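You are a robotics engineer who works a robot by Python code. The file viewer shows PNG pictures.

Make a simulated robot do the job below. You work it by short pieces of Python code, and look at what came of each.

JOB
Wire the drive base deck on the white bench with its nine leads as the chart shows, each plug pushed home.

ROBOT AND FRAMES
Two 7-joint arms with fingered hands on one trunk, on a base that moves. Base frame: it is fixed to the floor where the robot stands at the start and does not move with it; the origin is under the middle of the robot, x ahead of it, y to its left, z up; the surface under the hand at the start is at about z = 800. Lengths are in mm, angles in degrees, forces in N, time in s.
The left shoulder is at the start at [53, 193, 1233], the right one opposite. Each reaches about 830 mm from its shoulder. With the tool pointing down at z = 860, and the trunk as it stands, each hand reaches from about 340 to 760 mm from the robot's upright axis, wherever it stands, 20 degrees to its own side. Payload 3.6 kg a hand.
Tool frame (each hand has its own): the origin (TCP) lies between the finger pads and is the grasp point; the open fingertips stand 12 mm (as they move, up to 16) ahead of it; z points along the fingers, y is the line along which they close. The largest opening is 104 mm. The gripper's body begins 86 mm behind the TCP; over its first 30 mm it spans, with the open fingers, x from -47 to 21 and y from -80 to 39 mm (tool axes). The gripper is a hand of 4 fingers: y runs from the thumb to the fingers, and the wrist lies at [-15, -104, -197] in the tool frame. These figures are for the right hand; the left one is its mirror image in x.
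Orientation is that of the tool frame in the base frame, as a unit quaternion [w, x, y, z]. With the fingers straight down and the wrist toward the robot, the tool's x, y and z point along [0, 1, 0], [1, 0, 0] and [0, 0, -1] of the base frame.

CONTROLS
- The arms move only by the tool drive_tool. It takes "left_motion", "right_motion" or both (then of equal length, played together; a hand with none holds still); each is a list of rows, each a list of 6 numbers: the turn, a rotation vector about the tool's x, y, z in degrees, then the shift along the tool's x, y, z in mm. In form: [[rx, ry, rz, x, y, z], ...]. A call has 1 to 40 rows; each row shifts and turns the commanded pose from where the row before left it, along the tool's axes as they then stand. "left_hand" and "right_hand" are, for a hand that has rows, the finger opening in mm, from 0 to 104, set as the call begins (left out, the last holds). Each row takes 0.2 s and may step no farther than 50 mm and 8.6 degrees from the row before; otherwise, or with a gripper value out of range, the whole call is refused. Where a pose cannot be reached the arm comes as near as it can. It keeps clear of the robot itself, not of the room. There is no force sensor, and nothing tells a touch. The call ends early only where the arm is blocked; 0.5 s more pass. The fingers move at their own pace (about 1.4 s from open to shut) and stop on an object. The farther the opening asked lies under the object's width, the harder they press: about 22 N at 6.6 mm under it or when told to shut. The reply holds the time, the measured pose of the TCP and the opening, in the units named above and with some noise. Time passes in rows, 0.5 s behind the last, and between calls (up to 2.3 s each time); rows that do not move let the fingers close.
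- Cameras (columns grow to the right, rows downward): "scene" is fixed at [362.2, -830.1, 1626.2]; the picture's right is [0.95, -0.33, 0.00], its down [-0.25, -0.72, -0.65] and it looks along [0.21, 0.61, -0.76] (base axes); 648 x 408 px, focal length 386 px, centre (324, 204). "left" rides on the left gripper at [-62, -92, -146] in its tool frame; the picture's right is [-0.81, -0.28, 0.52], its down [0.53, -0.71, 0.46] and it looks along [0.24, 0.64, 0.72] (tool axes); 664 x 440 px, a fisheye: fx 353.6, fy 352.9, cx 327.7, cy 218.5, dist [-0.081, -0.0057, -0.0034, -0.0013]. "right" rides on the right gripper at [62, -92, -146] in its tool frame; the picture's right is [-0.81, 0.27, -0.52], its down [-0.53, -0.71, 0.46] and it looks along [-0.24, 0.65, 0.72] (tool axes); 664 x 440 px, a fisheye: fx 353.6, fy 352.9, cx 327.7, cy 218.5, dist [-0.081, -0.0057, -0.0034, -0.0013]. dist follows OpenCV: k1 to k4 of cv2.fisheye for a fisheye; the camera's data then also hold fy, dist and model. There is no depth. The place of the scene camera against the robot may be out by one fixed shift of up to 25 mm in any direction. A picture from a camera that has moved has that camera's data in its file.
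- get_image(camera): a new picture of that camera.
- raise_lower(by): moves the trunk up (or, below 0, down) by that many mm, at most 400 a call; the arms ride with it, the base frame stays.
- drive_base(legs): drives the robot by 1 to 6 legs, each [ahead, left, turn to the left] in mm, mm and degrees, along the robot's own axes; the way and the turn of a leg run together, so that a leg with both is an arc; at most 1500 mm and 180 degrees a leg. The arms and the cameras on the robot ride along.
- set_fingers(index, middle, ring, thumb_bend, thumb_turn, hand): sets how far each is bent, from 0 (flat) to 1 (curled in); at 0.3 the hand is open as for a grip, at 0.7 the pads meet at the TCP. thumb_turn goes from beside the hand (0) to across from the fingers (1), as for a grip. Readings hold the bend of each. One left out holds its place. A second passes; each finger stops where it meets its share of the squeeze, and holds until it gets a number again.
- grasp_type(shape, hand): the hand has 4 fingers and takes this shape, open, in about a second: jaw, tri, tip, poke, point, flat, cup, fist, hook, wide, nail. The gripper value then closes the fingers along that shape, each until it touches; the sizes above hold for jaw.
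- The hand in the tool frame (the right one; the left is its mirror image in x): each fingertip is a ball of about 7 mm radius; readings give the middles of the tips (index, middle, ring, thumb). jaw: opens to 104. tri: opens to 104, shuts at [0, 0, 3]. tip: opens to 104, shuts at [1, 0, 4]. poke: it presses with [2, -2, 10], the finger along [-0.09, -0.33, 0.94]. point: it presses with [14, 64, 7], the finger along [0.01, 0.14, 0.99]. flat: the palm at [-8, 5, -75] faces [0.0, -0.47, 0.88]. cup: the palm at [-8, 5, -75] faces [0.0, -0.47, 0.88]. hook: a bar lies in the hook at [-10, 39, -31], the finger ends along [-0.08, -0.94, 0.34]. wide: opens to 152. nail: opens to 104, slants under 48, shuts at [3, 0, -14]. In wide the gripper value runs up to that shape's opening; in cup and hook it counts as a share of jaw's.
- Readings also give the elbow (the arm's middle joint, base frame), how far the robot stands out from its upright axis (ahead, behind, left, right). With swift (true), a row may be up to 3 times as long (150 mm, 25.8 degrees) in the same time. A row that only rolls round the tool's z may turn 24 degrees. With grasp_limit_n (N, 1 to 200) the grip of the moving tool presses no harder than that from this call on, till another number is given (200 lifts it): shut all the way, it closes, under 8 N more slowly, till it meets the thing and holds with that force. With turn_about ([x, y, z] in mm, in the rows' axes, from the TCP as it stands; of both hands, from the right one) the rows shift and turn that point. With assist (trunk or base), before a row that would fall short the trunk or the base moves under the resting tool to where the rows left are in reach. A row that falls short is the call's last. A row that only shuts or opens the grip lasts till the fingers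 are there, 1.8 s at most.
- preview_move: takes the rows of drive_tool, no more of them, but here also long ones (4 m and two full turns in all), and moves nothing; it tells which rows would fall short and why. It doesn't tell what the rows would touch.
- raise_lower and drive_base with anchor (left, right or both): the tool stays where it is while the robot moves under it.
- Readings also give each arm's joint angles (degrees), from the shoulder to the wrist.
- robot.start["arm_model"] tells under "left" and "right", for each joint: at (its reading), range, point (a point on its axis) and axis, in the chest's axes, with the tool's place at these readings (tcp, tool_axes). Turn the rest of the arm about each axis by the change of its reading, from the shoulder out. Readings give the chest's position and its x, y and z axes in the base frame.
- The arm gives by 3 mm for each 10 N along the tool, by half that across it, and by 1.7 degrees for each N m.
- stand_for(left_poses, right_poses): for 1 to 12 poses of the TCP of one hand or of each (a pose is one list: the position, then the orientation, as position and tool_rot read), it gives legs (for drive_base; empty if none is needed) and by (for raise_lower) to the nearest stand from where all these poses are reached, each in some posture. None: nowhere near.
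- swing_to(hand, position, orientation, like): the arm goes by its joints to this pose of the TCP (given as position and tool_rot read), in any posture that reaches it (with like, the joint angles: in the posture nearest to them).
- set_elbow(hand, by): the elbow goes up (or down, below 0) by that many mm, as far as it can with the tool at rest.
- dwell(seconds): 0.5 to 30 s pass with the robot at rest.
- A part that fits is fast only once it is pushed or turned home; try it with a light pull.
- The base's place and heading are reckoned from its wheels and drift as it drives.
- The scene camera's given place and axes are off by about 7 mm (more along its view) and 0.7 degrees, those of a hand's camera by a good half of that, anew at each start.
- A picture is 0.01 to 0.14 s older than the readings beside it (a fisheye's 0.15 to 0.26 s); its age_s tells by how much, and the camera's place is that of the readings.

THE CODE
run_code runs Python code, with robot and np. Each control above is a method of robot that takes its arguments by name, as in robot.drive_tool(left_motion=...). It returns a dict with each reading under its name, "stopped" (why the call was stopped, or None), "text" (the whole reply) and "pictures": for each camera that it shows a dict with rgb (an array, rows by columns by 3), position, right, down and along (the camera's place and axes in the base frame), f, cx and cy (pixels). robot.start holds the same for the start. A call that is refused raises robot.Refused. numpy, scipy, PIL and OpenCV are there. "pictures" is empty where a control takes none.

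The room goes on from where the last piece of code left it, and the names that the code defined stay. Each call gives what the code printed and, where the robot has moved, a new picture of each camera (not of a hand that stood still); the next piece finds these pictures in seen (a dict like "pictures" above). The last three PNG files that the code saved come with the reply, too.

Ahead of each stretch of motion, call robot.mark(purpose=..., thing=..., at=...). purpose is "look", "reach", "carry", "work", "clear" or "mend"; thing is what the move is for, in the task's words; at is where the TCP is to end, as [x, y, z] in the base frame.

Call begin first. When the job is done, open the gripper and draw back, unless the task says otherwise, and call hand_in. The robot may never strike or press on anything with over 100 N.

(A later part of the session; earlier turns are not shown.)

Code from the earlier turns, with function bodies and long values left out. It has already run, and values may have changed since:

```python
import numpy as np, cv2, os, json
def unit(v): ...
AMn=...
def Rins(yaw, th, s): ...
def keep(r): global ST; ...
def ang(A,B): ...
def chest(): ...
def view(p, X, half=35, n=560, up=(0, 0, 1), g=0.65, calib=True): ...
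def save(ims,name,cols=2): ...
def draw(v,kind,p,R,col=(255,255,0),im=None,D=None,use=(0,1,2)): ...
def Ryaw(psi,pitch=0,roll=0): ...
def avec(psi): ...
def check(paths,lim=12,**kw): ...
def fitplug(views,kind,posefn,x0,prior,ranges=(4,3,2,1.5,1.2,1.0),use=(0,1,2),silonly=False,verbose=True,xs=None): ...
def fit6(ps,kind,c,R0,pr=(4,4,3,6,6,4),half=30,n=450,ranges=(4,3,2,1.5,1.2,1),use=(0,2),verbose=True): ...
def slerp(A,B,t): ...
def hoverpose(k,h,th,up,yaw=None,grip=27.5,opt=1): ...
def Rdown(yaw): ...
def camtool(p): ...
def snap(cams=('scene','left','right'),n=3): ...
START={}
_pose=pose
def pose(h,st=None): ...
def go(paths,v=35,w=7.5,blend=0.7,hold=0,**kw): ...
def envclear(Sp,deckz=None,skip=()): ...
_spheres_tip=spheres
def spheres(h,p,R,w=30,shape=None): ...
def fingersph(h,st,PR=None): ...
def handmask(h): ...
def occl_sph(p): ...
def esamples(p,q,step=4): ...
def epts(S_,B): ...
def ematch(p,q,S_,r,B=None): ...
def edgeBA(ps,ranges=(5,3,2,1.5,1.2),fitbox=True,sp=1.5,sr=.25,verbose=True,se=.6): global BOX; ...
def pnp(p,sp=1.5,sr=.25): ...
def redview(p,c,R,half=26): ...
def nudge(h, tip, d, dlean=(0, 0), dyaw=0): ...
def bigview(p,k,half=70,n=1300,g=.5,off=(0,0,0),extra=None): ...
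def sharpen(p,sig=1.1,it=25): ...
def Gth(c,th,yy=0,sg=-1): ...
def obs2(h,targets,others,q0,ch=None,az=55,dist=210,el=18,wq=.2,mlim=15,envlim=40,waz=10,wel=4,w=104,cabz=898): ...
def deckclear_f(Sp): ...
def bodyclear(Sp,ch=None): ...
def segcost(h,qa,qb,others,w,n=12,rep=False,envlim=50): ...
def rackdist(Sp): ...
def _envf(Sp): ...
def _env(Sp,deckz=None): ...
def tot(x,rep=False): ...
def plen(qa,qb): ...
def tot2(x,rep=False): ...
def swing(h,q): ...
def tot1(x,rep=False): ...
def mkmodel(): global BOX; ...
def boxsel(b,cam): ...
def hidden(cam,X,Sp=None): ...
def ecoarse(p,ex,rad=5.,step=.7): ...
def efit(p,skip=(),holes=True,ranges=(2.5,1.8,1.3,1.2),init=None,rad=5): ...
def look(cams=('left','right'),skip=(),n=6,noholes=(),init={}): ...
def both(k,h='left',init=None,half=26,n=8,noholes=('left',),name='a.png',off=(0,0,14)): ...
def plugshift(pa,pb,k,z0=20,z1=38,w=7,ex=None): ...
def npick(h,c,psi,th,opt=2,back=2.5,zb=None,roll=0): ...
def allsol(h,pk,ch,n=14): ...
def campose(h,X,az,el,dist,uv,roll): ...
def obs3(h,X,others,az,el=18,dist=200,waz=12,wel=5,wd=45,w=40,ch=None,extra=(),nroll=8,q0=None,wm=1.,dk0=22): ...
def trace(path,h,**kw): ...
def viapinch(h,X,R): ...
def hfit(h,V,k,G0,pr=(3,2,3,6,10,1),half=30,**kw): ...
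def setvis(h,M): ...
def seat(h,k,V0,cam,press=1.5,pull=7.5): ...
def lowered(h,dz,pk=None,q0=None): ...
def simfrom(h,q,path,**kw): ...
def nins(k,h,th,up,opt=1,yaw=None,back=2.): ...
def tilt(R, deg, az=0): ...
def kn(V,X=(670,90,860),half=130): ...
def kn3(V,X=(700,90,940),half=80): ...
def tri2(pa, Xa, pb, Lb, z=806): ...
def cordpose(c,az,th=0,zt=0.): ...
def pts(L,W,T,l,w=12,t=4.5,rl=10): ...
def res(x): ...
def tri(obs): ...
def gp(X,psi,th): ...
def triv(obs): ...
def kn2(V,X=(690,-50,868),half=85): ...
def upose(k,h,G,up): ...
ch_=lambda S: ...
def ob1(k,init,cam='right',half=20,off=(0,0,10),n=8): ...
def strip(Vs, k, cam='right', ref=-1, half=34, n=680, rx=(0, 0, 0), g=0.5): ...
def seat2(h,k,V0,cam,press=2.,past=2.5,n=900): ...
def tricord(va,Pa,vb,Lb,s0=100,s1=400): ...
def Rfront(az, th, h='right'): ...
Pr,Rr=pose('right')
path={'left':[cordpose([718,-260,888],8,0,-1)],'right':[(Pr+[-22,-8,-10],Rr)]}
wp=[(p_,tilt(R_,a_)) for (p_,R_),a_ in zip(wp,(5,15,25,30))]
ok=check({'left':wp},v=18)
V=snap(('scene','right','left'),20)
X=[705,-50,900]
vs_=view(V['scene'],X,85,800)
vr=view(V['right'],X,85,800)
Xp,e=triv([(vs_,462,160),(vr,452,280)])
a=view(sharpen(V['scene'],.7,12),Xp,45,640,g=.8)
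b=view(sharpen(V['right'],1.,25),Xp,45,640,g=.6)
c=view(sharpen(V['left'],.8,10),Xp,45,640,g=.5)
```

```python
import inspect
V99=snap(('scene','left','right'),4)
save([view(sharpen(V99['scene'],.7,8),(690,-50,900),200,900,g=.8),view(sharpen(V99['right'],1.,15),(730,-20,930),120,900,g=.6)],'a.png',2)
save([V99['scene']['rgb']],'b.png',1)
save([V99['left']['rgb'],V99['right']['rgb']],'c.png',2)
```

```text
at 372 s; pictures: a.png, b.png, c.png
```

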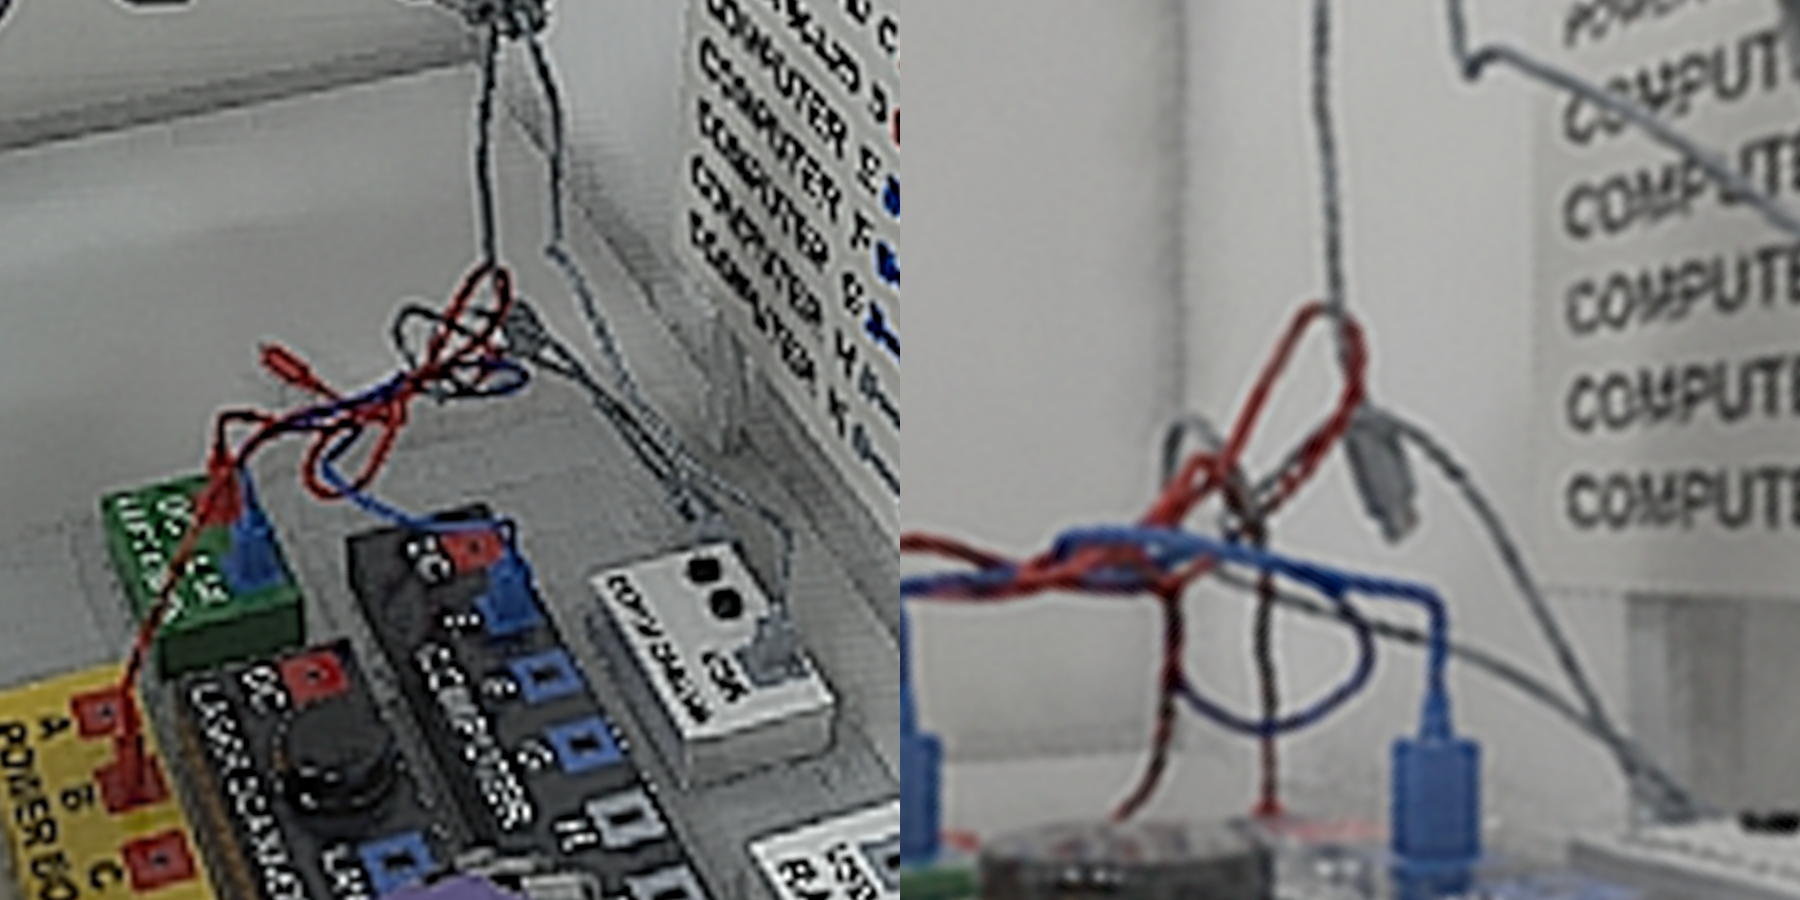

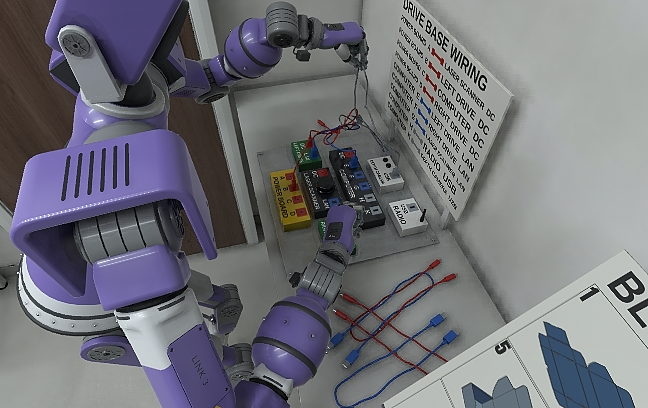

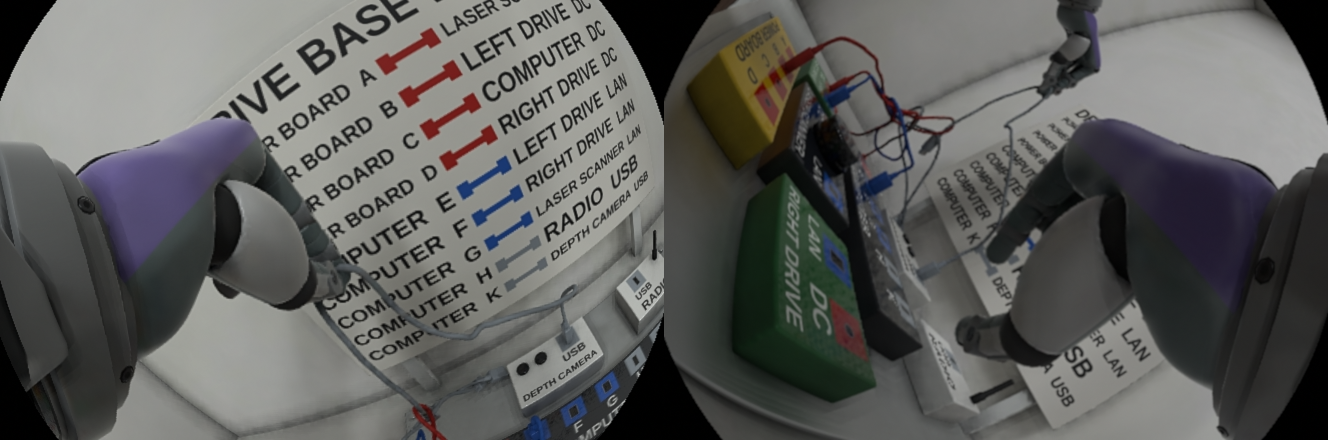

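```python
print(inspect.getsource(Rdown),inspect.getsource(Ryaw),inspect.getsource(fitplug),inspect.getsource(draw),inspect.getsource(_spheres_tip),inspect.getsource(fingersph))
V99=snap(('scene','left','right'),10)
X=np.array([739,-15,928.])
vr=view(sharpen(V99['right'],1.,15),X,45,700,g=.6);vs_=view(sharpen(V99['scene'],.7,8),X,45,700,g=.8);vl=view(V99['left'],X,45,700,g=.6)
save([vr,vs_,vl],'a.png',3);print(vr['position'],vr['right'],vs_['right'],vl['position'])
```

```text
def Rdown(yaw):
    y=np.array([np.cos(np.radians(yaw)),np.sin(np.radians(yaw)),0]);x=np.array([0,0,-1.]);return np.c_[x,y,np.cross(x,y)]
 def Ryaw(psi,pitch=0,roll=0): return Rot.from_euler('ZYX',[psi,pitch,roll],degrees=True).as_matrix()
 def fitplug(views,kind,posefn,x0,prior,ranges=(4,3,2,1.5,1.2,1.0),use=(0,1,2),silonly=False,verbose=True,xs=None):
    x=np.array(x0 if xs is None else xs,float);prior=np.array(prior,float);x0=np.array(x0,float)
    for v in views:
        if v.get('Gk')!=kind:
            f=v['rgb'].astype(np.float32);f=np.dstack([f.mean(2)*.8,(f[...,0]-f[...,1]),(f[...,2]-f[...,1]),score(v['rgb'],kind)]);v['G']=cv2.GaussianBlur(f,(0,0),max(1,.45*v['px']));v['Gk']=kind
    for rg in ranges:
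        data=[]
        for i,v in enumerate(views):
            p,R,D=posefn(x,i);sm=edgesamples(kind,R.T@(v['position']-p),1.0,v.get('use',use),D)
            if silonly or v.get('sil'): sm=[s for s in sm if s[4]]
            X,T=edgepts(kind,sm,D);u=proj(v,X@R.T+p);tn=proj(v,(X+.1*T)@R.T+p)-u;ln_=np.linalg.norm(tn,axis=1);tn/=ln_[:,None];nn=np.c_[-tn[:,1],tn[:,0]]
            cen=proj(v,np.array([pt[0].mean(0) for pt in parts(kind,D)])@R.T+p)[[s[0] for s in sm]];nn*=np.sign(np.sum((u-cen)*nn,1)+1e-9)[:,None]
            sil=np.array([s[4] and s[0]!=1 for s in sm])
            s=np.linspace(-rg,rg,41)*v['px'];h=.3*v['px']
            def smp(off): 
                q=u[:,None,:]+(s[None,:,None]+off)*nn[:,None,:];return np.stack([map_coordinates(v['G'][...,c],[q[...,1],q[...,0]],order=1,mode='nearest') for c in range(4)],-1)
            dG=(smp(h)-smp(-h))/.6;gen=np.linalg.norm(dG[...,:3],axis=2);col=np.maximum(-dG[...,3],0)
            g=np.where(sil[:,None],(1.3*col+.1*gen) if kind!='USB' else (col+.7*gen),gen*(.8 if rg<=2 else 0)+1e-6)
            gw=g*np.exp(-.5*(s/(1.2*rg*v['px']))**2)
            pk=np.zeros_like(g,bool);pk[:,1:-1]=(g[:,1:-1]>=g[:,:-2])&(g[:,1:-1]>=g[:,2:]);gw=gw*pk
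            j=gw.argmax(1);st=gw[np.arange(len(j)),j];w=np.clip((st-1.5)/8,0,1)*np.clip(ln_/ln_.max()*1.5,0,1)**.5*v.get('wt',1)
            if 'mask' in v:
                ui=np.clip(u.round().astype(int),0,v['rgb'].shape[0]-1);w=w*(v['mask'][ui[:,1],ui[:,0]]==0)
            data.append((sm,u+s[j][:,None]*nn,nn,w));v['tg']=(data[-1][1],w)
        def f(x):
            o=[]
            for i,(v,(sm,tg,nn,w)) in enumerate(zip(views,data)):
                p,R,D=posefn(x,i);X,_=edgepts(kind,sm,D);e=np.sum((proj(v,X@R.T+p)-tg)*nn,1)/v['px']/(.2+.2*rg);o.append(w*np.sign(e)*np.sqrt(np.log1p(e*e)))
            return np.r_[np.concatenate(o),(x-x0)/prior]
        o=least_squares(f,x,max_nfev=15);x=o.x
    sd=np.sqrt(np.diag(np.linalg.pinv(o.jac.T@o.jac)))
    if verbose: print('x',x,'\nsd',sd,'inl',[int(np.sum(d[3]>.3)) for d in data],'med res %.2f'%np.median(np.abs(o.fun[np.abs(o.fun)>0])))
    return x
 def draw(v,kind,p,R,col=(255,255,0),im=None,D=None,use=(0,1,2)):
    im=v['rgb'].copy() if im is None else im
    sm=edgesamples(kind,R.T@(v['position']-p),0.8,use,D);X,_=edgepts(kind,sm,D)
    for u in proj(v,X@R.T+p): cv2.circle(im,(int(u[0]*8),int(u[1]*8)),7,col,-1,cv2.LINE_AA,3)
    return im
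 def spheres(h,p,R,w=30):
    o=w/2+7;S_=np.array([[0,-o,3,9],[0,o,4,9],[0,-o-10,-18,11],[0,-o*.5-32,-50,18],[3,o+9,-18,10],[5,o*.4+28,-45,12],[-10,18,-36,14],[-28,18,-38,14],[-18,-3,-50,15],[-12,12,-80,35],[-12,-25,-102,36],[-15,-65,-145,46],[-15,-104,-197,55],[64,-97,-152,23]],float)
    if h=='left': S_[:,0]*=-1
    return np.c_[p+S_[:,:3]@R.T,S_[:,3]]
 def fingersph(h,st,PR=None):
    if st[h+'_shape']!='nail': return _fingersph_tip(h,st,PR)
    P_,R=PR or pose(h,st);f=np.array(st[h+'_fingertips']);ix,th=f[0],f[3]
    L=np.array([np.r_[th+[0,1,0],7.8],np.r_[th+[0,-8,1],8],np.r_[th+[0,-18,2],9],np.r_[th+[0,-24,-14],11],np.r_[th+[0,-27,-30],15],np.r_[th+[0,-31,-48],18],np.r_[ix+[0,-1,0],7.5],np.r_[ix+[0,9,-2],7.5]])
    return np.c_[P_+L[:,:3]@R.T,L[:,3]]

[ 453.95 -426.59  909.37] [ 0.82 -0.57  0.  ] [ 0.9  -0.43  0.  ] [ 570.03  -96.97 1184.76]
at 372 s; pictures: none, as the robot has not moved
```

View a.png

```text
The path a.png is not an absolute path, it should start with `/`. Maybe you meant /a.png?
```

```python
import os;print(os.getcwd())
save([vr,vs_],'d.png',2)
```

```text
/workdir/runs/start0
at 372 s; pictures: d.png
```

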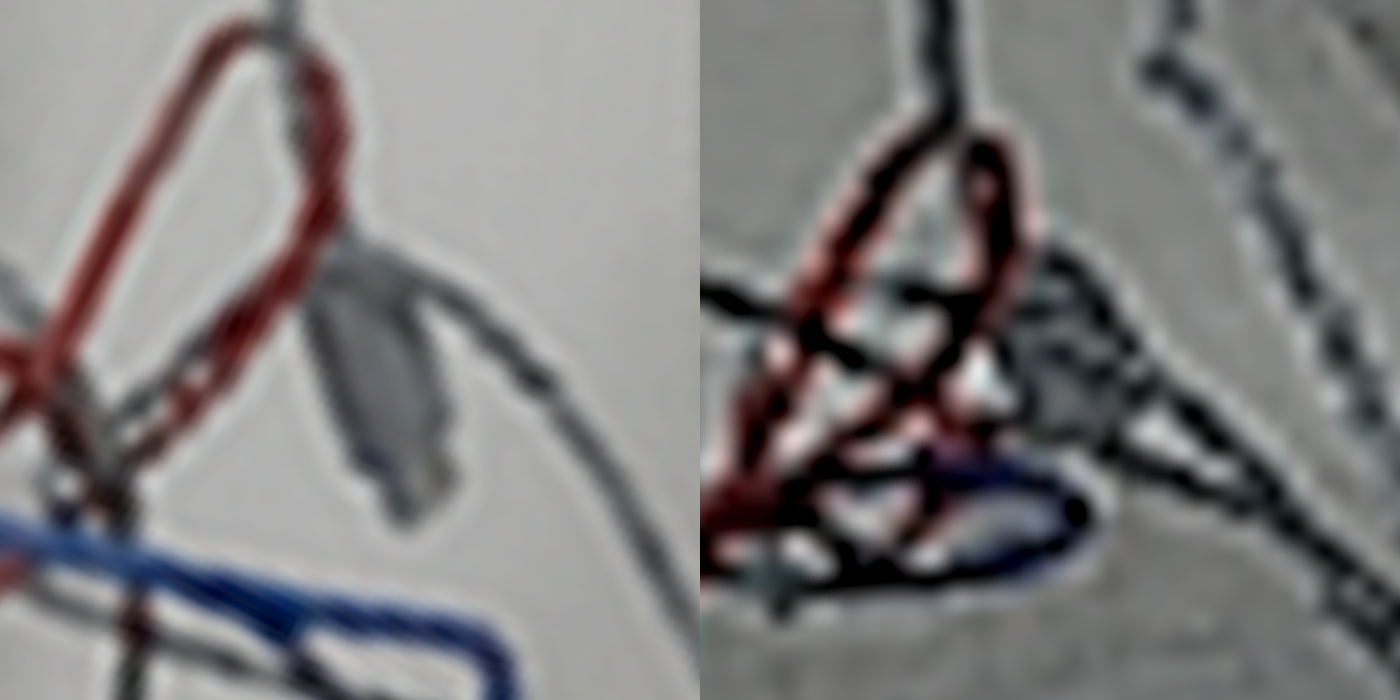

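```python
ch=chest();P0,R0=pose('right');print(R0.round(2),pose('left')[1].round(2))
Xg=np.array([750,-35,903.])
for name,R in [('opt1 %d %d'%(y,t),Rins(y,t,1)) for y in(-25,-45) for t in(35,50)]+[('front %d %d'%(a,t),Rfront(a,t)) for a in(20,50) for t in (35,50)]:
    p=Xg-R@[0,0,3.];print(name,'turn %.0f'%ang(R,R0),allsol('right',(p,R),ch,8))
for t in (40,50):
    pk=hoverpose('K','right',t,-10);print('K opt1',t,allsol('right',pk,ch,8),envclear(spheres('right',*pk,14)))
```

```text
[[-0.69  0.15  0.71]
 [ 0.54  0.76  0.37]
 [-0.48  0.63 -0.6 ]] [[ 0.    0.87  0.5 ]
 [ 1.    0.    0.  ]
 [ 0.    0.5  -0.87]]
opt1 -25 35 turn 108 m5 [54, -18, -50, 65, -25, -46, 111] e[401, -373, 991] c64 | m6 [57, -15, -56, 65, 158, 48, -64] e[415, -384, 997] c70
opt1 -25 50 turn 104 m2 [63, -21, -54, 60, -15, -61, 103] e[431, -355, 1026] c85 | m2 [89, -14, -96, 60, -162, 61, -45] e[505, -385, 1112] c129
opt1 -45 35 turn 118 m2 [78, -21, -91, 53, -7, -72, 159] e[466, -352, 1071] c69 | m2 [71, -21, -80, 53, 162, 70, -28] e[448, -350, 1048] c59
opt1 -45 50 turn 116 none
front 20 35 turn 49 m19 [90, -4, -96, 62, 46, -15, -39] e[517, -437, 1108] c132 | m14 [69, -9, -60, 62, -134, 32, 101] e[465, -417, 1031] c105
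front 20 50 turn 49 m13 [95, -10, -96, 51, 91, -26, -70] e[521, -408, 1136] c138 | m13 [86, -10, -79, 51, -105, 35, 108] e[508, -406, 1102] c141
front 50 35 turn 68 m2 [78, -21, -30, 26, 76, -61, -149] e[485, -363, 1091] c106 | m8 [88, -15, -79, 26, -50, 50, 27] e[504, -383, 1112] c99
front 50 50 turn 71 none
K opt1 40 m43 [36, 20, -32, 100, 35, -42, 52] e[329, -580, 946] c74 | m14 [46, 31, -50, 100, -150, 34, -108] e[364, -628, 982] c37 {'left': 672, 'door': 645, 'back': 149, 'chart': 108, 'poster': 253, 'bench': 46, 'deck': 8}
K opt1 50 m23 [31, 0, -15, 103, 21, -62, 32] e[306, -479, 925] c76 | m8 [36, 14, -29, 103, -156, 56, -131] e[331, -548, 938] c77 {'left': 672, 'door': 642, 'back': 149, 'chart': 107, 'poster': 276, 'bench': 46, 'deck': 8}
at 372 s; pictures: none, as the robot has not moved
```

```python
PL,RL=pose('left');print(PL)
path={'left':[(PL+[12,-40,-32],RL)]}
if check(path,v=12):
    robot.mark(purpose='carry',thing='grey lead, offered to the right hand',at=(PL+[12,-40,-32]).round().tolist())
    go(path,v=10,hold=2)
    V100=snap(('scene','left','right'),8)
    X=np.array([745,-40,915.])
    save([view(sharpen(V100['scene'],.7,8),X,90,900,g=.8),view(sharpen(V100['right'],1.,15),X,90,900,g=.6)],'a.png',2)
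```

```text
[ 728.  -40. 1104.]
left max err 0.3 q end [ 49.  39. -17. 127.  16. -76.  35.] elbow [ 372.   86. 1020.] wrist [ 551.  -65. 1191.]
  clear {'left': 216, 'door': 87, 'back': 137, 'chart': 93, 'poster': 569, 'bench': 127, 'deck': 138} q6 max 76 worst elbow y 191
rows 7 between arms 229
left at [ 740.   -79.3 1071.9] err [-0.   0.7 -0.1] 0.00 deg w 0.3 q [ 49.  39. -17. 127.  16. -76.  35.] elbow [370.1, 85.0, 1019.8] t 374.0
at 374 s; pictures: scene, left, a.png
```

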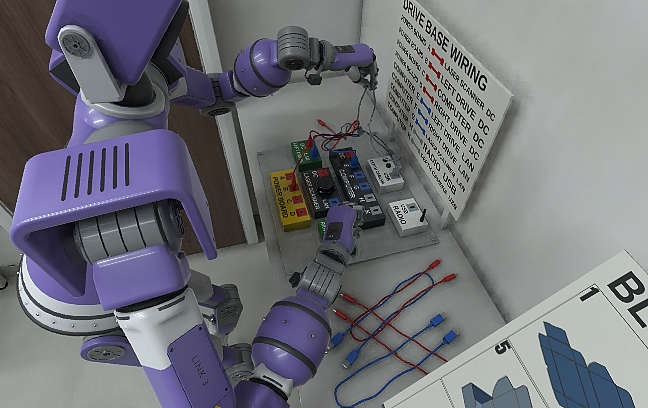

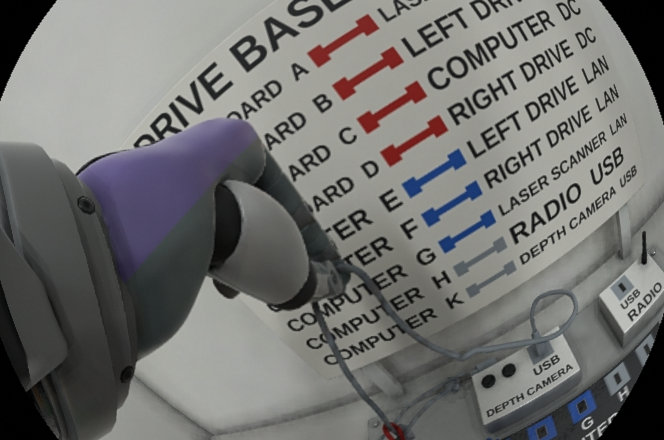

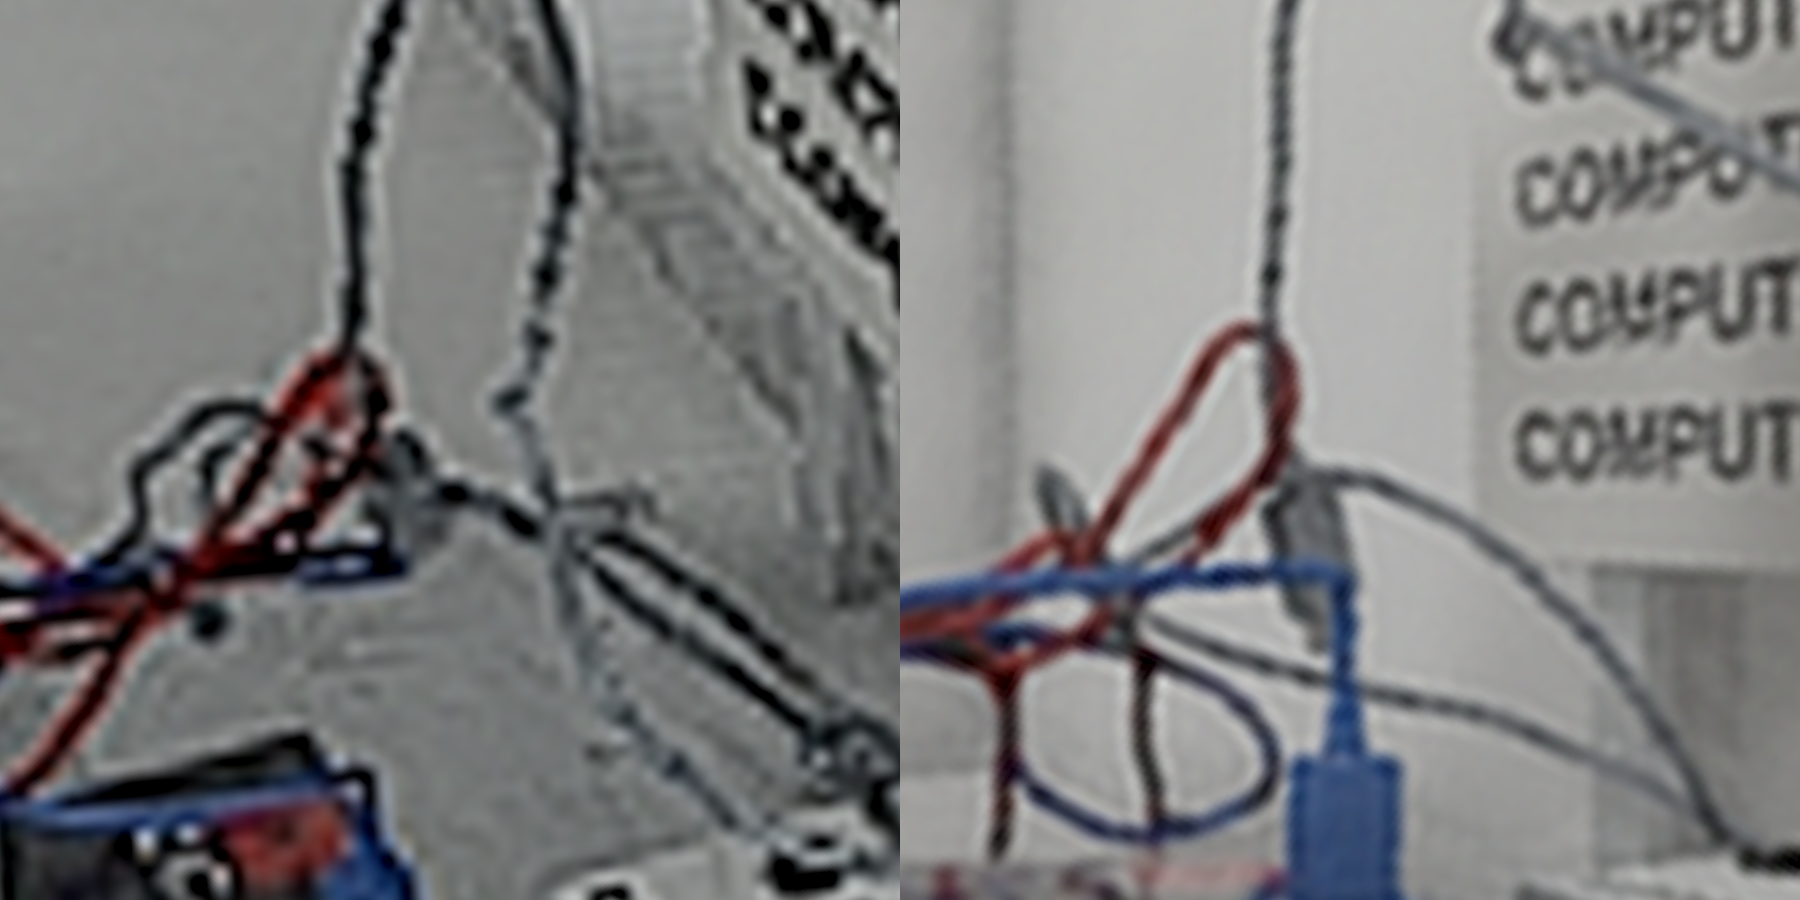

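```python
X=np.array([745,-40,915.]);vs_=view(V100['scene'],X,90,900);vr=view(V100['right'],X,90,900)
for nm,a,b in [('knot',(175,580),(190,555)),('tip',(345,355),(345,325)),('plug',(415,505),(410,545)),('g2',(640,600),(690,630)),('kink',(510,400),(605,40))]:
    print(nm,triv([(vs_,*a),(vr,*b)]))
ch=chest()
for Xg,az in [((735,-30,900),0),((760,15,915),10),((760,15,915),0),((760,15,915),-10),((770,40,915),15)]:
    R=Rfront(az,42);p=np.array(Xg)-R@[0,0,3.];print(Xg,az,allsol('right',(p,R),ch,8))
print(AMn['right']['rng'])
```

```text
knot (array([689.2, -31. , 894.9]), [[5.0, 1.0], [-5.0, -1.0]])
tip (array([725.8, -31.6, 939.6]), [[-2.0, -0.0], [2.0, 0.0]])
plug (array([741.6, -31.3, 895.8]), [[0.0, 0.0], [-0.0, -0.0]])
g2 (array([779.6, -66.5, 880.3]), [[21.0, 9.0], [-22.0, -7.0]])
kink (array([ 722.4, -112.2,  984.4]), [[6.0, 2.0], [-7.0, -2.0]])
(735, -30, 900) 0 m10 [72, -13, -70, 64, 14, -43, -28] e[466, -393, 1043] c105 | m2 [80, -11, -83, 64, -162, 40, 166] e[491, -403, 1073] c117
(760, 15, 915) 10 m3 [89, -20, -89, 43, 50, -24, -40] e[494, -354, 1119] c138 | m3 [89, -20, -88, 43, -131, 24, 139] e[493, -354, 1117] c137
(760, 15, 915) 0 none
(760, 15, 915) -10 none
(770, 40, 915) 15 none
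[[ -66.  170.]
 [ -23.  147.]
 [-147.  147.]
 [   2.  144.]
 [-164.  164.]
 [-115.  115.]
 [-172.  172.]]
at 374 s; pictures: none, as the robot has not moved
```

```python
print(ST['right_fingertips'])
PL,RL=pose('left')
RL2=tilt(RL,-16,0);PL2=PL+[14,6,18]
print(RL2.round(2))
Xg=np.array([747,-29,914.]);Rg=Rfront(5,32);Pg=Xg-Rg@[0,0,3.]
Ppre=Pg-Rg@[0,0,60.]+[0,0,8]
P0,R0=pose('right')
mid=((P0+Ppre)/2+[-10,0,45],slerp(R0,Rg,.6))
path={'left':[(PL2,RL2)],'right':[mid,(Ppre,Rg)]}
print(check(path));trace(path,'right')
path2={'left':[(PL2,RL2)],'right':[mid,(Ppre,Rg),(Pg,Rg)]}
print(check(path2))
```

```text
[[0.5, 24.6, 4.4], [-9.6, -3.9, -46.4], [-24.7, -6.7, -56.1], [-0.4, -25.4, 2.7]]
[[-0.    0.97  0.24]
 [ 1.    0.    0.  ]
 [-0.    0.24 -0.97]]
left max err 0.1 q end [ 66.  36. -20. 115.  30. -93.  30.] elbow [ 434.   72. 1062.] wrist [ 605.  -59. 1256.]
  clear {'left': 242, 'door': 114, 'back': 109, 'chart': 65, 'poster': 569, 'bench': 127, 'deck': 137} q6 max 93 worst elbow y 172
right max err 0.2 q end [ 53. -15. -54.  84.   2. -50. -53.] elbow [ 400. -387.  984.] wrist [ 544. -152. 1073.]
  clear {'left': 400, 'door': 380, 'back': 188, 'chart': 144, 'poster': 90, 'bench': 76, 'deck': 45} q6 max 53 worst elbow y -737
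rows 12 between arms 53
True
    [ 23.  46. -40. 120.  48.  -4. -43.] 0.0 [ 259. -698.  999.]
    [ 23.  37. -35. 123.  42. -17. -46.] 0.1 [ 259. -661.  970.]
    [ 29.  22. -37. 124.  28. -37. -47.] 0.0 [ 288. -589.  938.]
    [ 37.  10. -43. 121.  17. -51. -49.] 0.0 [ 332. -524.  934.]
    [ 43.   0. -48. 109.  10. -53. -51.] 0.0 [ 364. -467.  945.]
    [ 50. -10. -52.  93.   4. -52. -52.] 0.0 [ 389. -413.  968.]
    [ 53. -15. -54.  84.   2. -50. -53.] 0.1 [ 400. -387.  984.]
    [ 53. -15. -54.  84.   2. -50. -53.] 0.1 [ 400. -387.  984.]
left max err 0.3 q end [ 66.  36. -20. 115.  30. -93.  30.] elbow [ 434.   72. 1062.] wrist [ 605.  -59. 1256.]
  clear {'left': 242, 'door': 114, 'back': 109, 'chart': 65, 'poster': 569, 'bench': 127, 'deck': 137} q6 max 93 worst elbow y 172
right max err 0.2 q end [ 59. -16. -52.  66.   7. -37. -55.] elbow [ 422. -378. 1005.] wrist [ 595. -147. 1033.]
  clear {'left': 393, 'door': 386, 'back': 137, 'chart': 94, 'poster': 90, 'bench': 76, 'deck': 38} q6 max 53 worst elbow y -737
rows 14 between arms 57
True
at 374 s; pictures: scene
```

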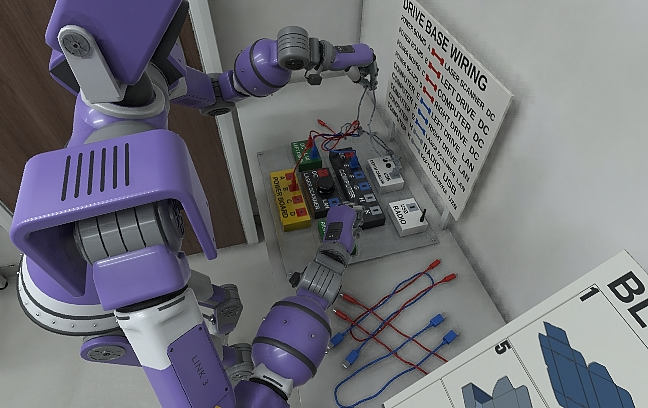

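```python
robot.mark(purpose='reach',thing='grey USB plug of the depth camera lead',at=Pg.round().tolist())
go(path,v=35,hold=2,right_hand=36)
V101=snap(('scene','left','right'),6)
X=np.array([747,-29,914.])
save([view(sharpen(V101['scene'],.7,8),X,60,900,g=.8),view(sharpen(V101['right'],1.,15),X,60,900,g=.6)],'a.png',2)
```

```text
left at [ 754.7  -73.1 1091.6] err [0.7 0.9 1.6] 0.40 deg w 0.3 q [ 66.  36. -20. 114.  30. -92.  30.] elbow [437.1, 73.5, 1064.1] t 376.9
right at [691.2 -35.6 958.1] err [-2.58 -1.94  2.72] 0.43 deg w 34.7 q [ 66.  -7. -69.  85.   5. -49. -32.] elbow [454.2, -422.5, 1015.5] t 376.9
at 377 s; pictures: scene, right, left, a.png
```

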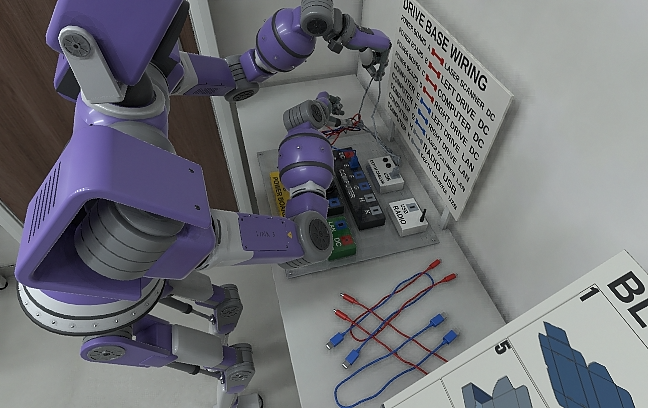

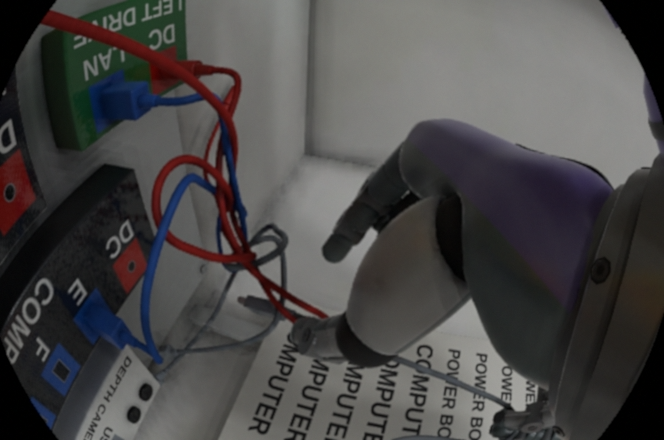

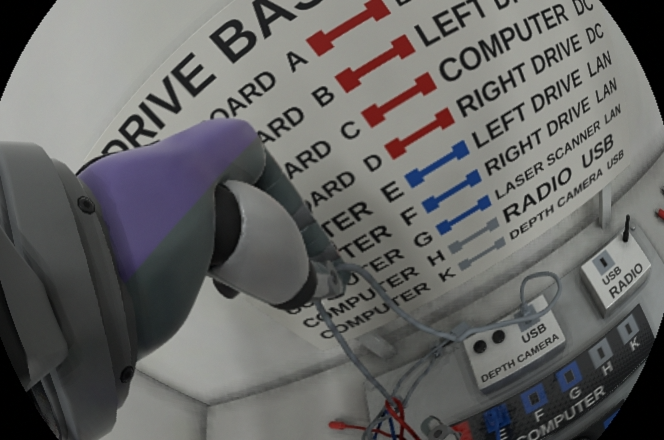

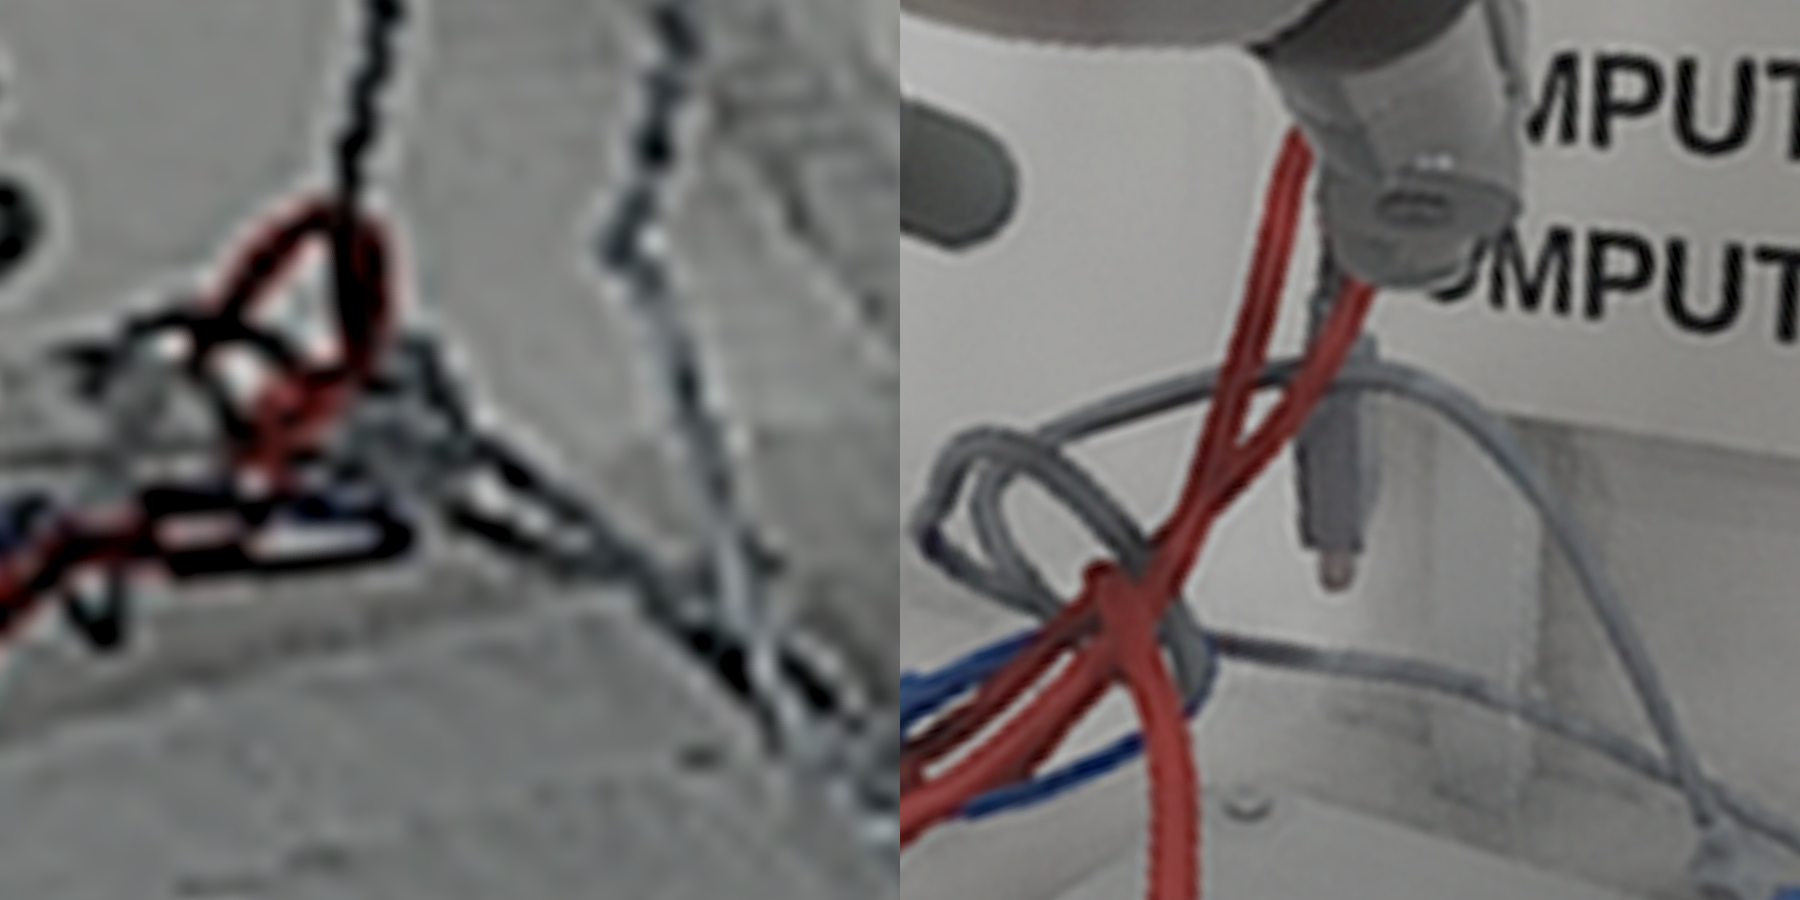

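```python
print(ST['t'],[ (k,ST[k]) for k in ST if 'chest' in k])
V101=snap(('scene','left','right'),8)
X=np.array([747,-29,914.])
vs_=view(V101['scene'],X,60,900);vr=view(V101['right'],X,60,900);vl=view(V101['left'],X,60,900,up=(1,0,0))
c,e=triv([(vs_,400,430),(vr,437,460)]);print(c,e,vr['position'],vl['position'])
a=unit(np.array([.2,.08,-1.]));y=avec(24);y=unit(y-a*(a@y));R0_=np.c_[a,y,np.cross(a,y)]
pc,Rp,vs,ims=fit6([sharpen(V101['right'],1.,12),V101['scene']],'USB',c,R0_,pr=(4,4,4,10,10,12),half=30,n=640,ranges=(2.5,2,1.5,1.2,1))
print(pc,Rp.round(2))
vl=view(V101['left'],pc,30,640,up=(1,0,0));save(ims+[draw(vl,'USB',pc,Rp)],'a.png',3)
```

```text
376.9 [('chest position', [215.1, -294.1, 1237.0]), ('chest axes', [[0.9254, -0.0047, -0.3789], [0.0051, 1.0, 0.0], [0.3789, -0.0019, 0.9254]])]
[741.1 -28.5 916. ] [[8.0, 17.0], [-13.0, -15.0]] [ 548.62 -137.9   981.69] [ 623.92 -130.83 1209.92]
x [-0.44 -0.99 -1.43 -9.05 -0.27 -3.93] 
sd [0.27 0.16 0.19 1.2  0.33 0.41] inl [105, 132] med res 0.60
[740.66 -29.49 914.57] [[ 0.05  0.88  0.47]
 [ 0.01  0.47 -0.88]
 [-1.    0.05  0.02]]
at 377 s; pictures: a.png
```

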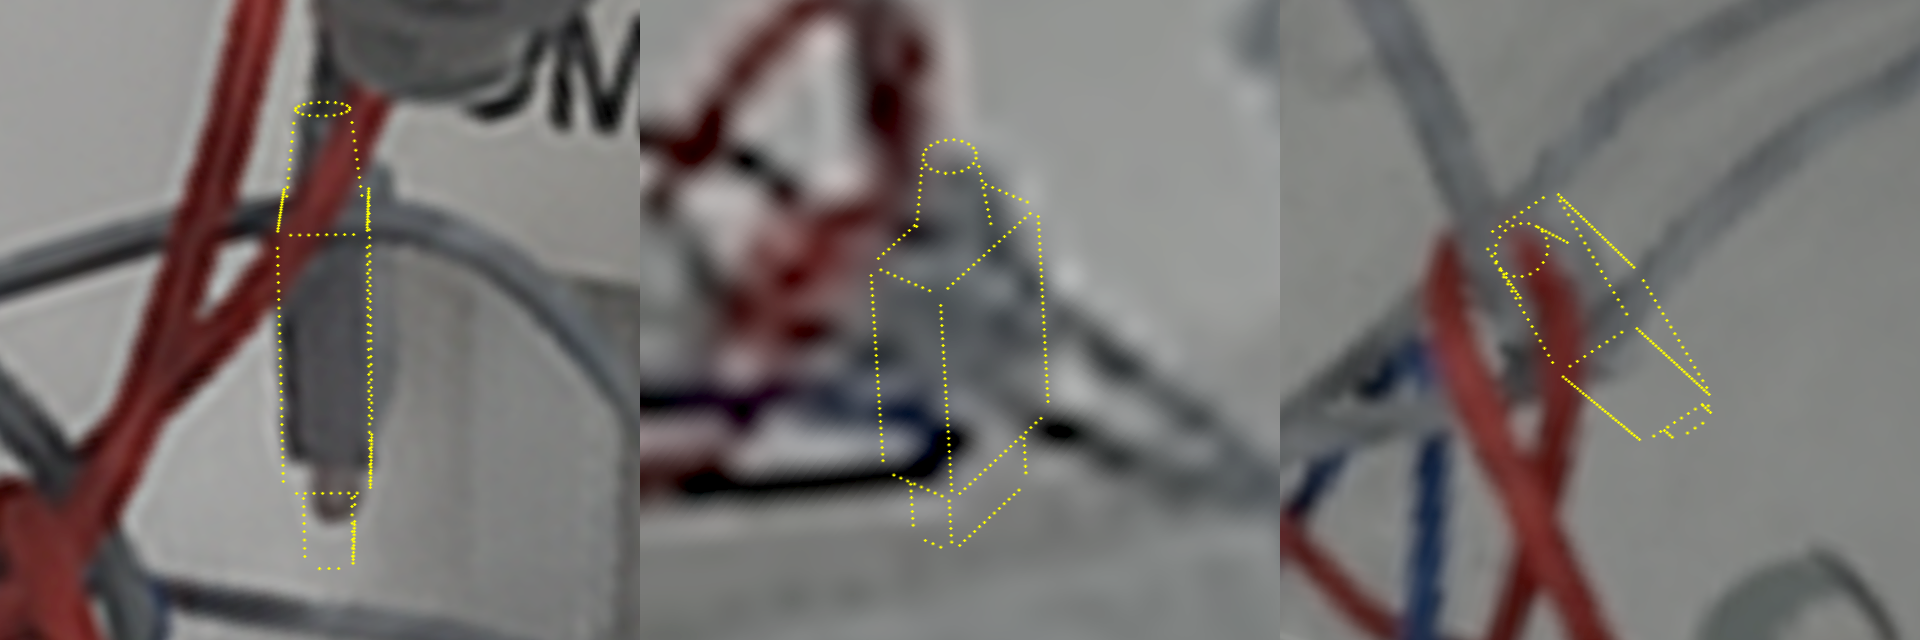

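```python
ims=[]
for ln in (15,28):
    a=np.sin(np.radians(ln))*avec(22)+[0,0,-np.cos(np.radians(ln))];y=avec(22);y=unit(y-a*(a@y));R0_=np.c_[a,y,np.cross(a,y)]
    pc,Rp,vs,im=fit6([sharpen(V101['right'],1.,12),V101['scene']],'USB',np.array([742,-29,916.5]),R0_,pr=(2,3,3,4,6,6),half=30,n=600,ranges=(1.5,1.2,1,1))
    print(pc,Rp.round(2));vl=view(V101['left'],pc,30,600,up=(1,0,0));g=vl['rgb'].astype(float);m=np.median(g);vl['rgb']=np.clip((g-m)*3+128,0,255).astype(np.uint8);ims+=im+[draw(vl,'USB',pc,Rp)]
save(ims,'a.png',3)
```

```text
x [-2.16 -1.99  1.27  4.53  0.48  1.61] 
sd [0.25 0.16 0.14 0.6  0.26 0.63] inl [97, 129] med res 0.51
[739.84 -30.99 917.77] [[ 0.31  0.88  0.35]
 [ 0.13  0.33 -0.94]
 [-0.94  0.33 -0.02]]
x [-1.56 -1.23  0.43  1.02  1.96 -0.89] 
sd [0.23 0.15 0.14 0.52 0.25 0.56] inl [101, 136] med res 0.41
[740.44 -30.23 916.93] [[ 0.44  0.8   0.4 ]
 [ 0.21  0.34 -0.92]
 [-0.87  0.49 -0.02]]
at 377 s; pictures: a.png
```

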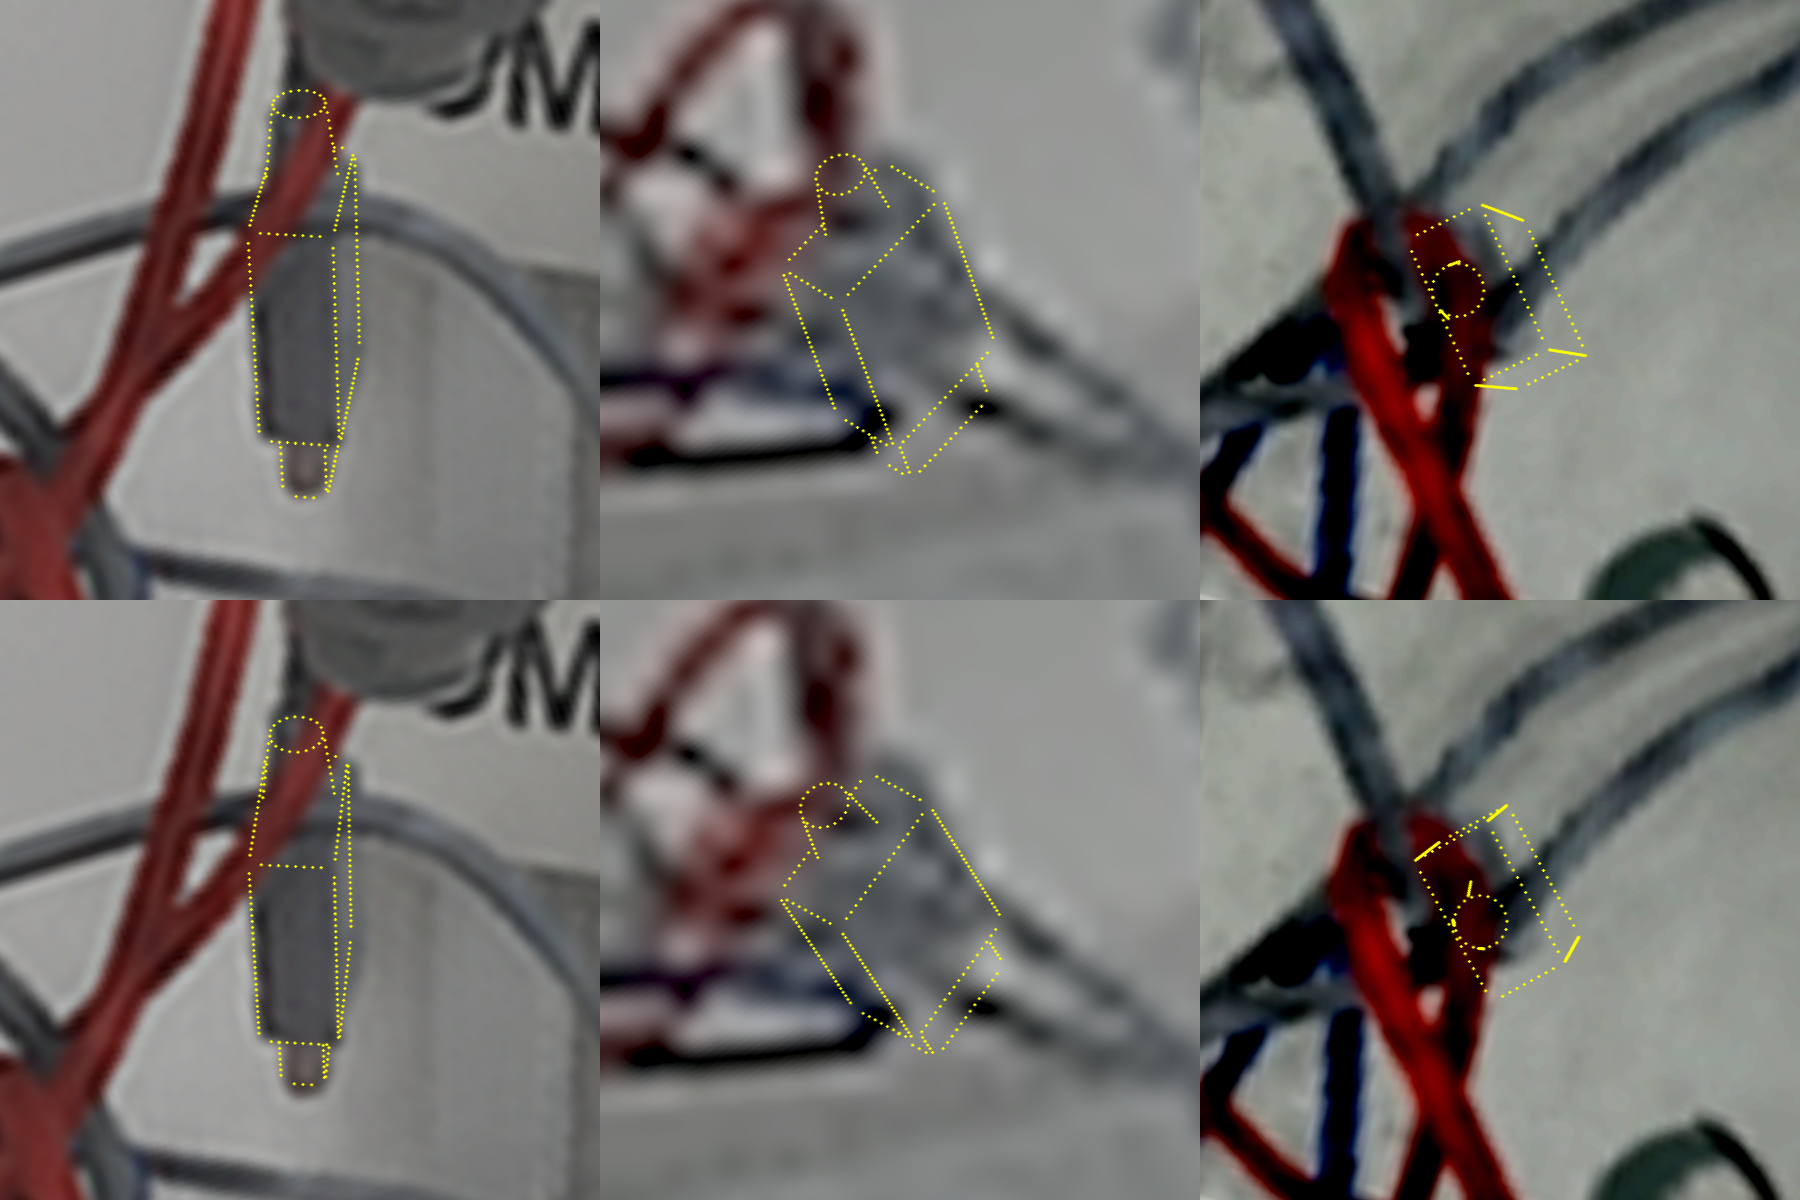

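```python
START['right']=camtool(V101['right']);print(START['right'][0],_pose('right')[0])
Xg=np.array([742,-29.5,917.]);Rg=Rfront(15,32);Pg=Xg-Rg@[0,0,3.5]
path={'right':[(Pg-10*avec(15)+[0,0,19],Rg),(Pg,Rg)]}
if check(path,v=14):
    go(path,v=14,hold=2,right_hand=28)
    V102=snap(('scene','left','right'),6)
    save([view(sharpen(V102['right'],1.,15),Xg,45,640,g=.6),view(sharpen(V102['scene'],.7,8),Xg,45,640,g=.8),view(V102['left'],Xg,45,640,up=(1,0,0))],'a.png',3)
```

```text
[690.62 -35.98 957.08] [691.2 -35.6 958.1]
right max err 0.0 q end [ 75.  -5. -74.  68.  27. -29. -46.] elbow [ 482. -431. 1048.] wrist [ 612. -172. 1036.]
  clear {'left': 401, 'door': 382, 'back': 138, 'chart': 95, 'poster': 218, 'bench': 106, 'deck': 39} q6 max 50 worst elbow y -448
rows 7 between arms 54
right at [739.7 -26.9 918.7] err [ 0.57  3.37 -0.15] 0.49 deg w 27.9 q [ 83.  -4. -87.  68.  25. -25. -29.] elbow [503.0, -437.0, 1081.5] t 378.9
at 381 s; pictures: scene, right, a.png
```

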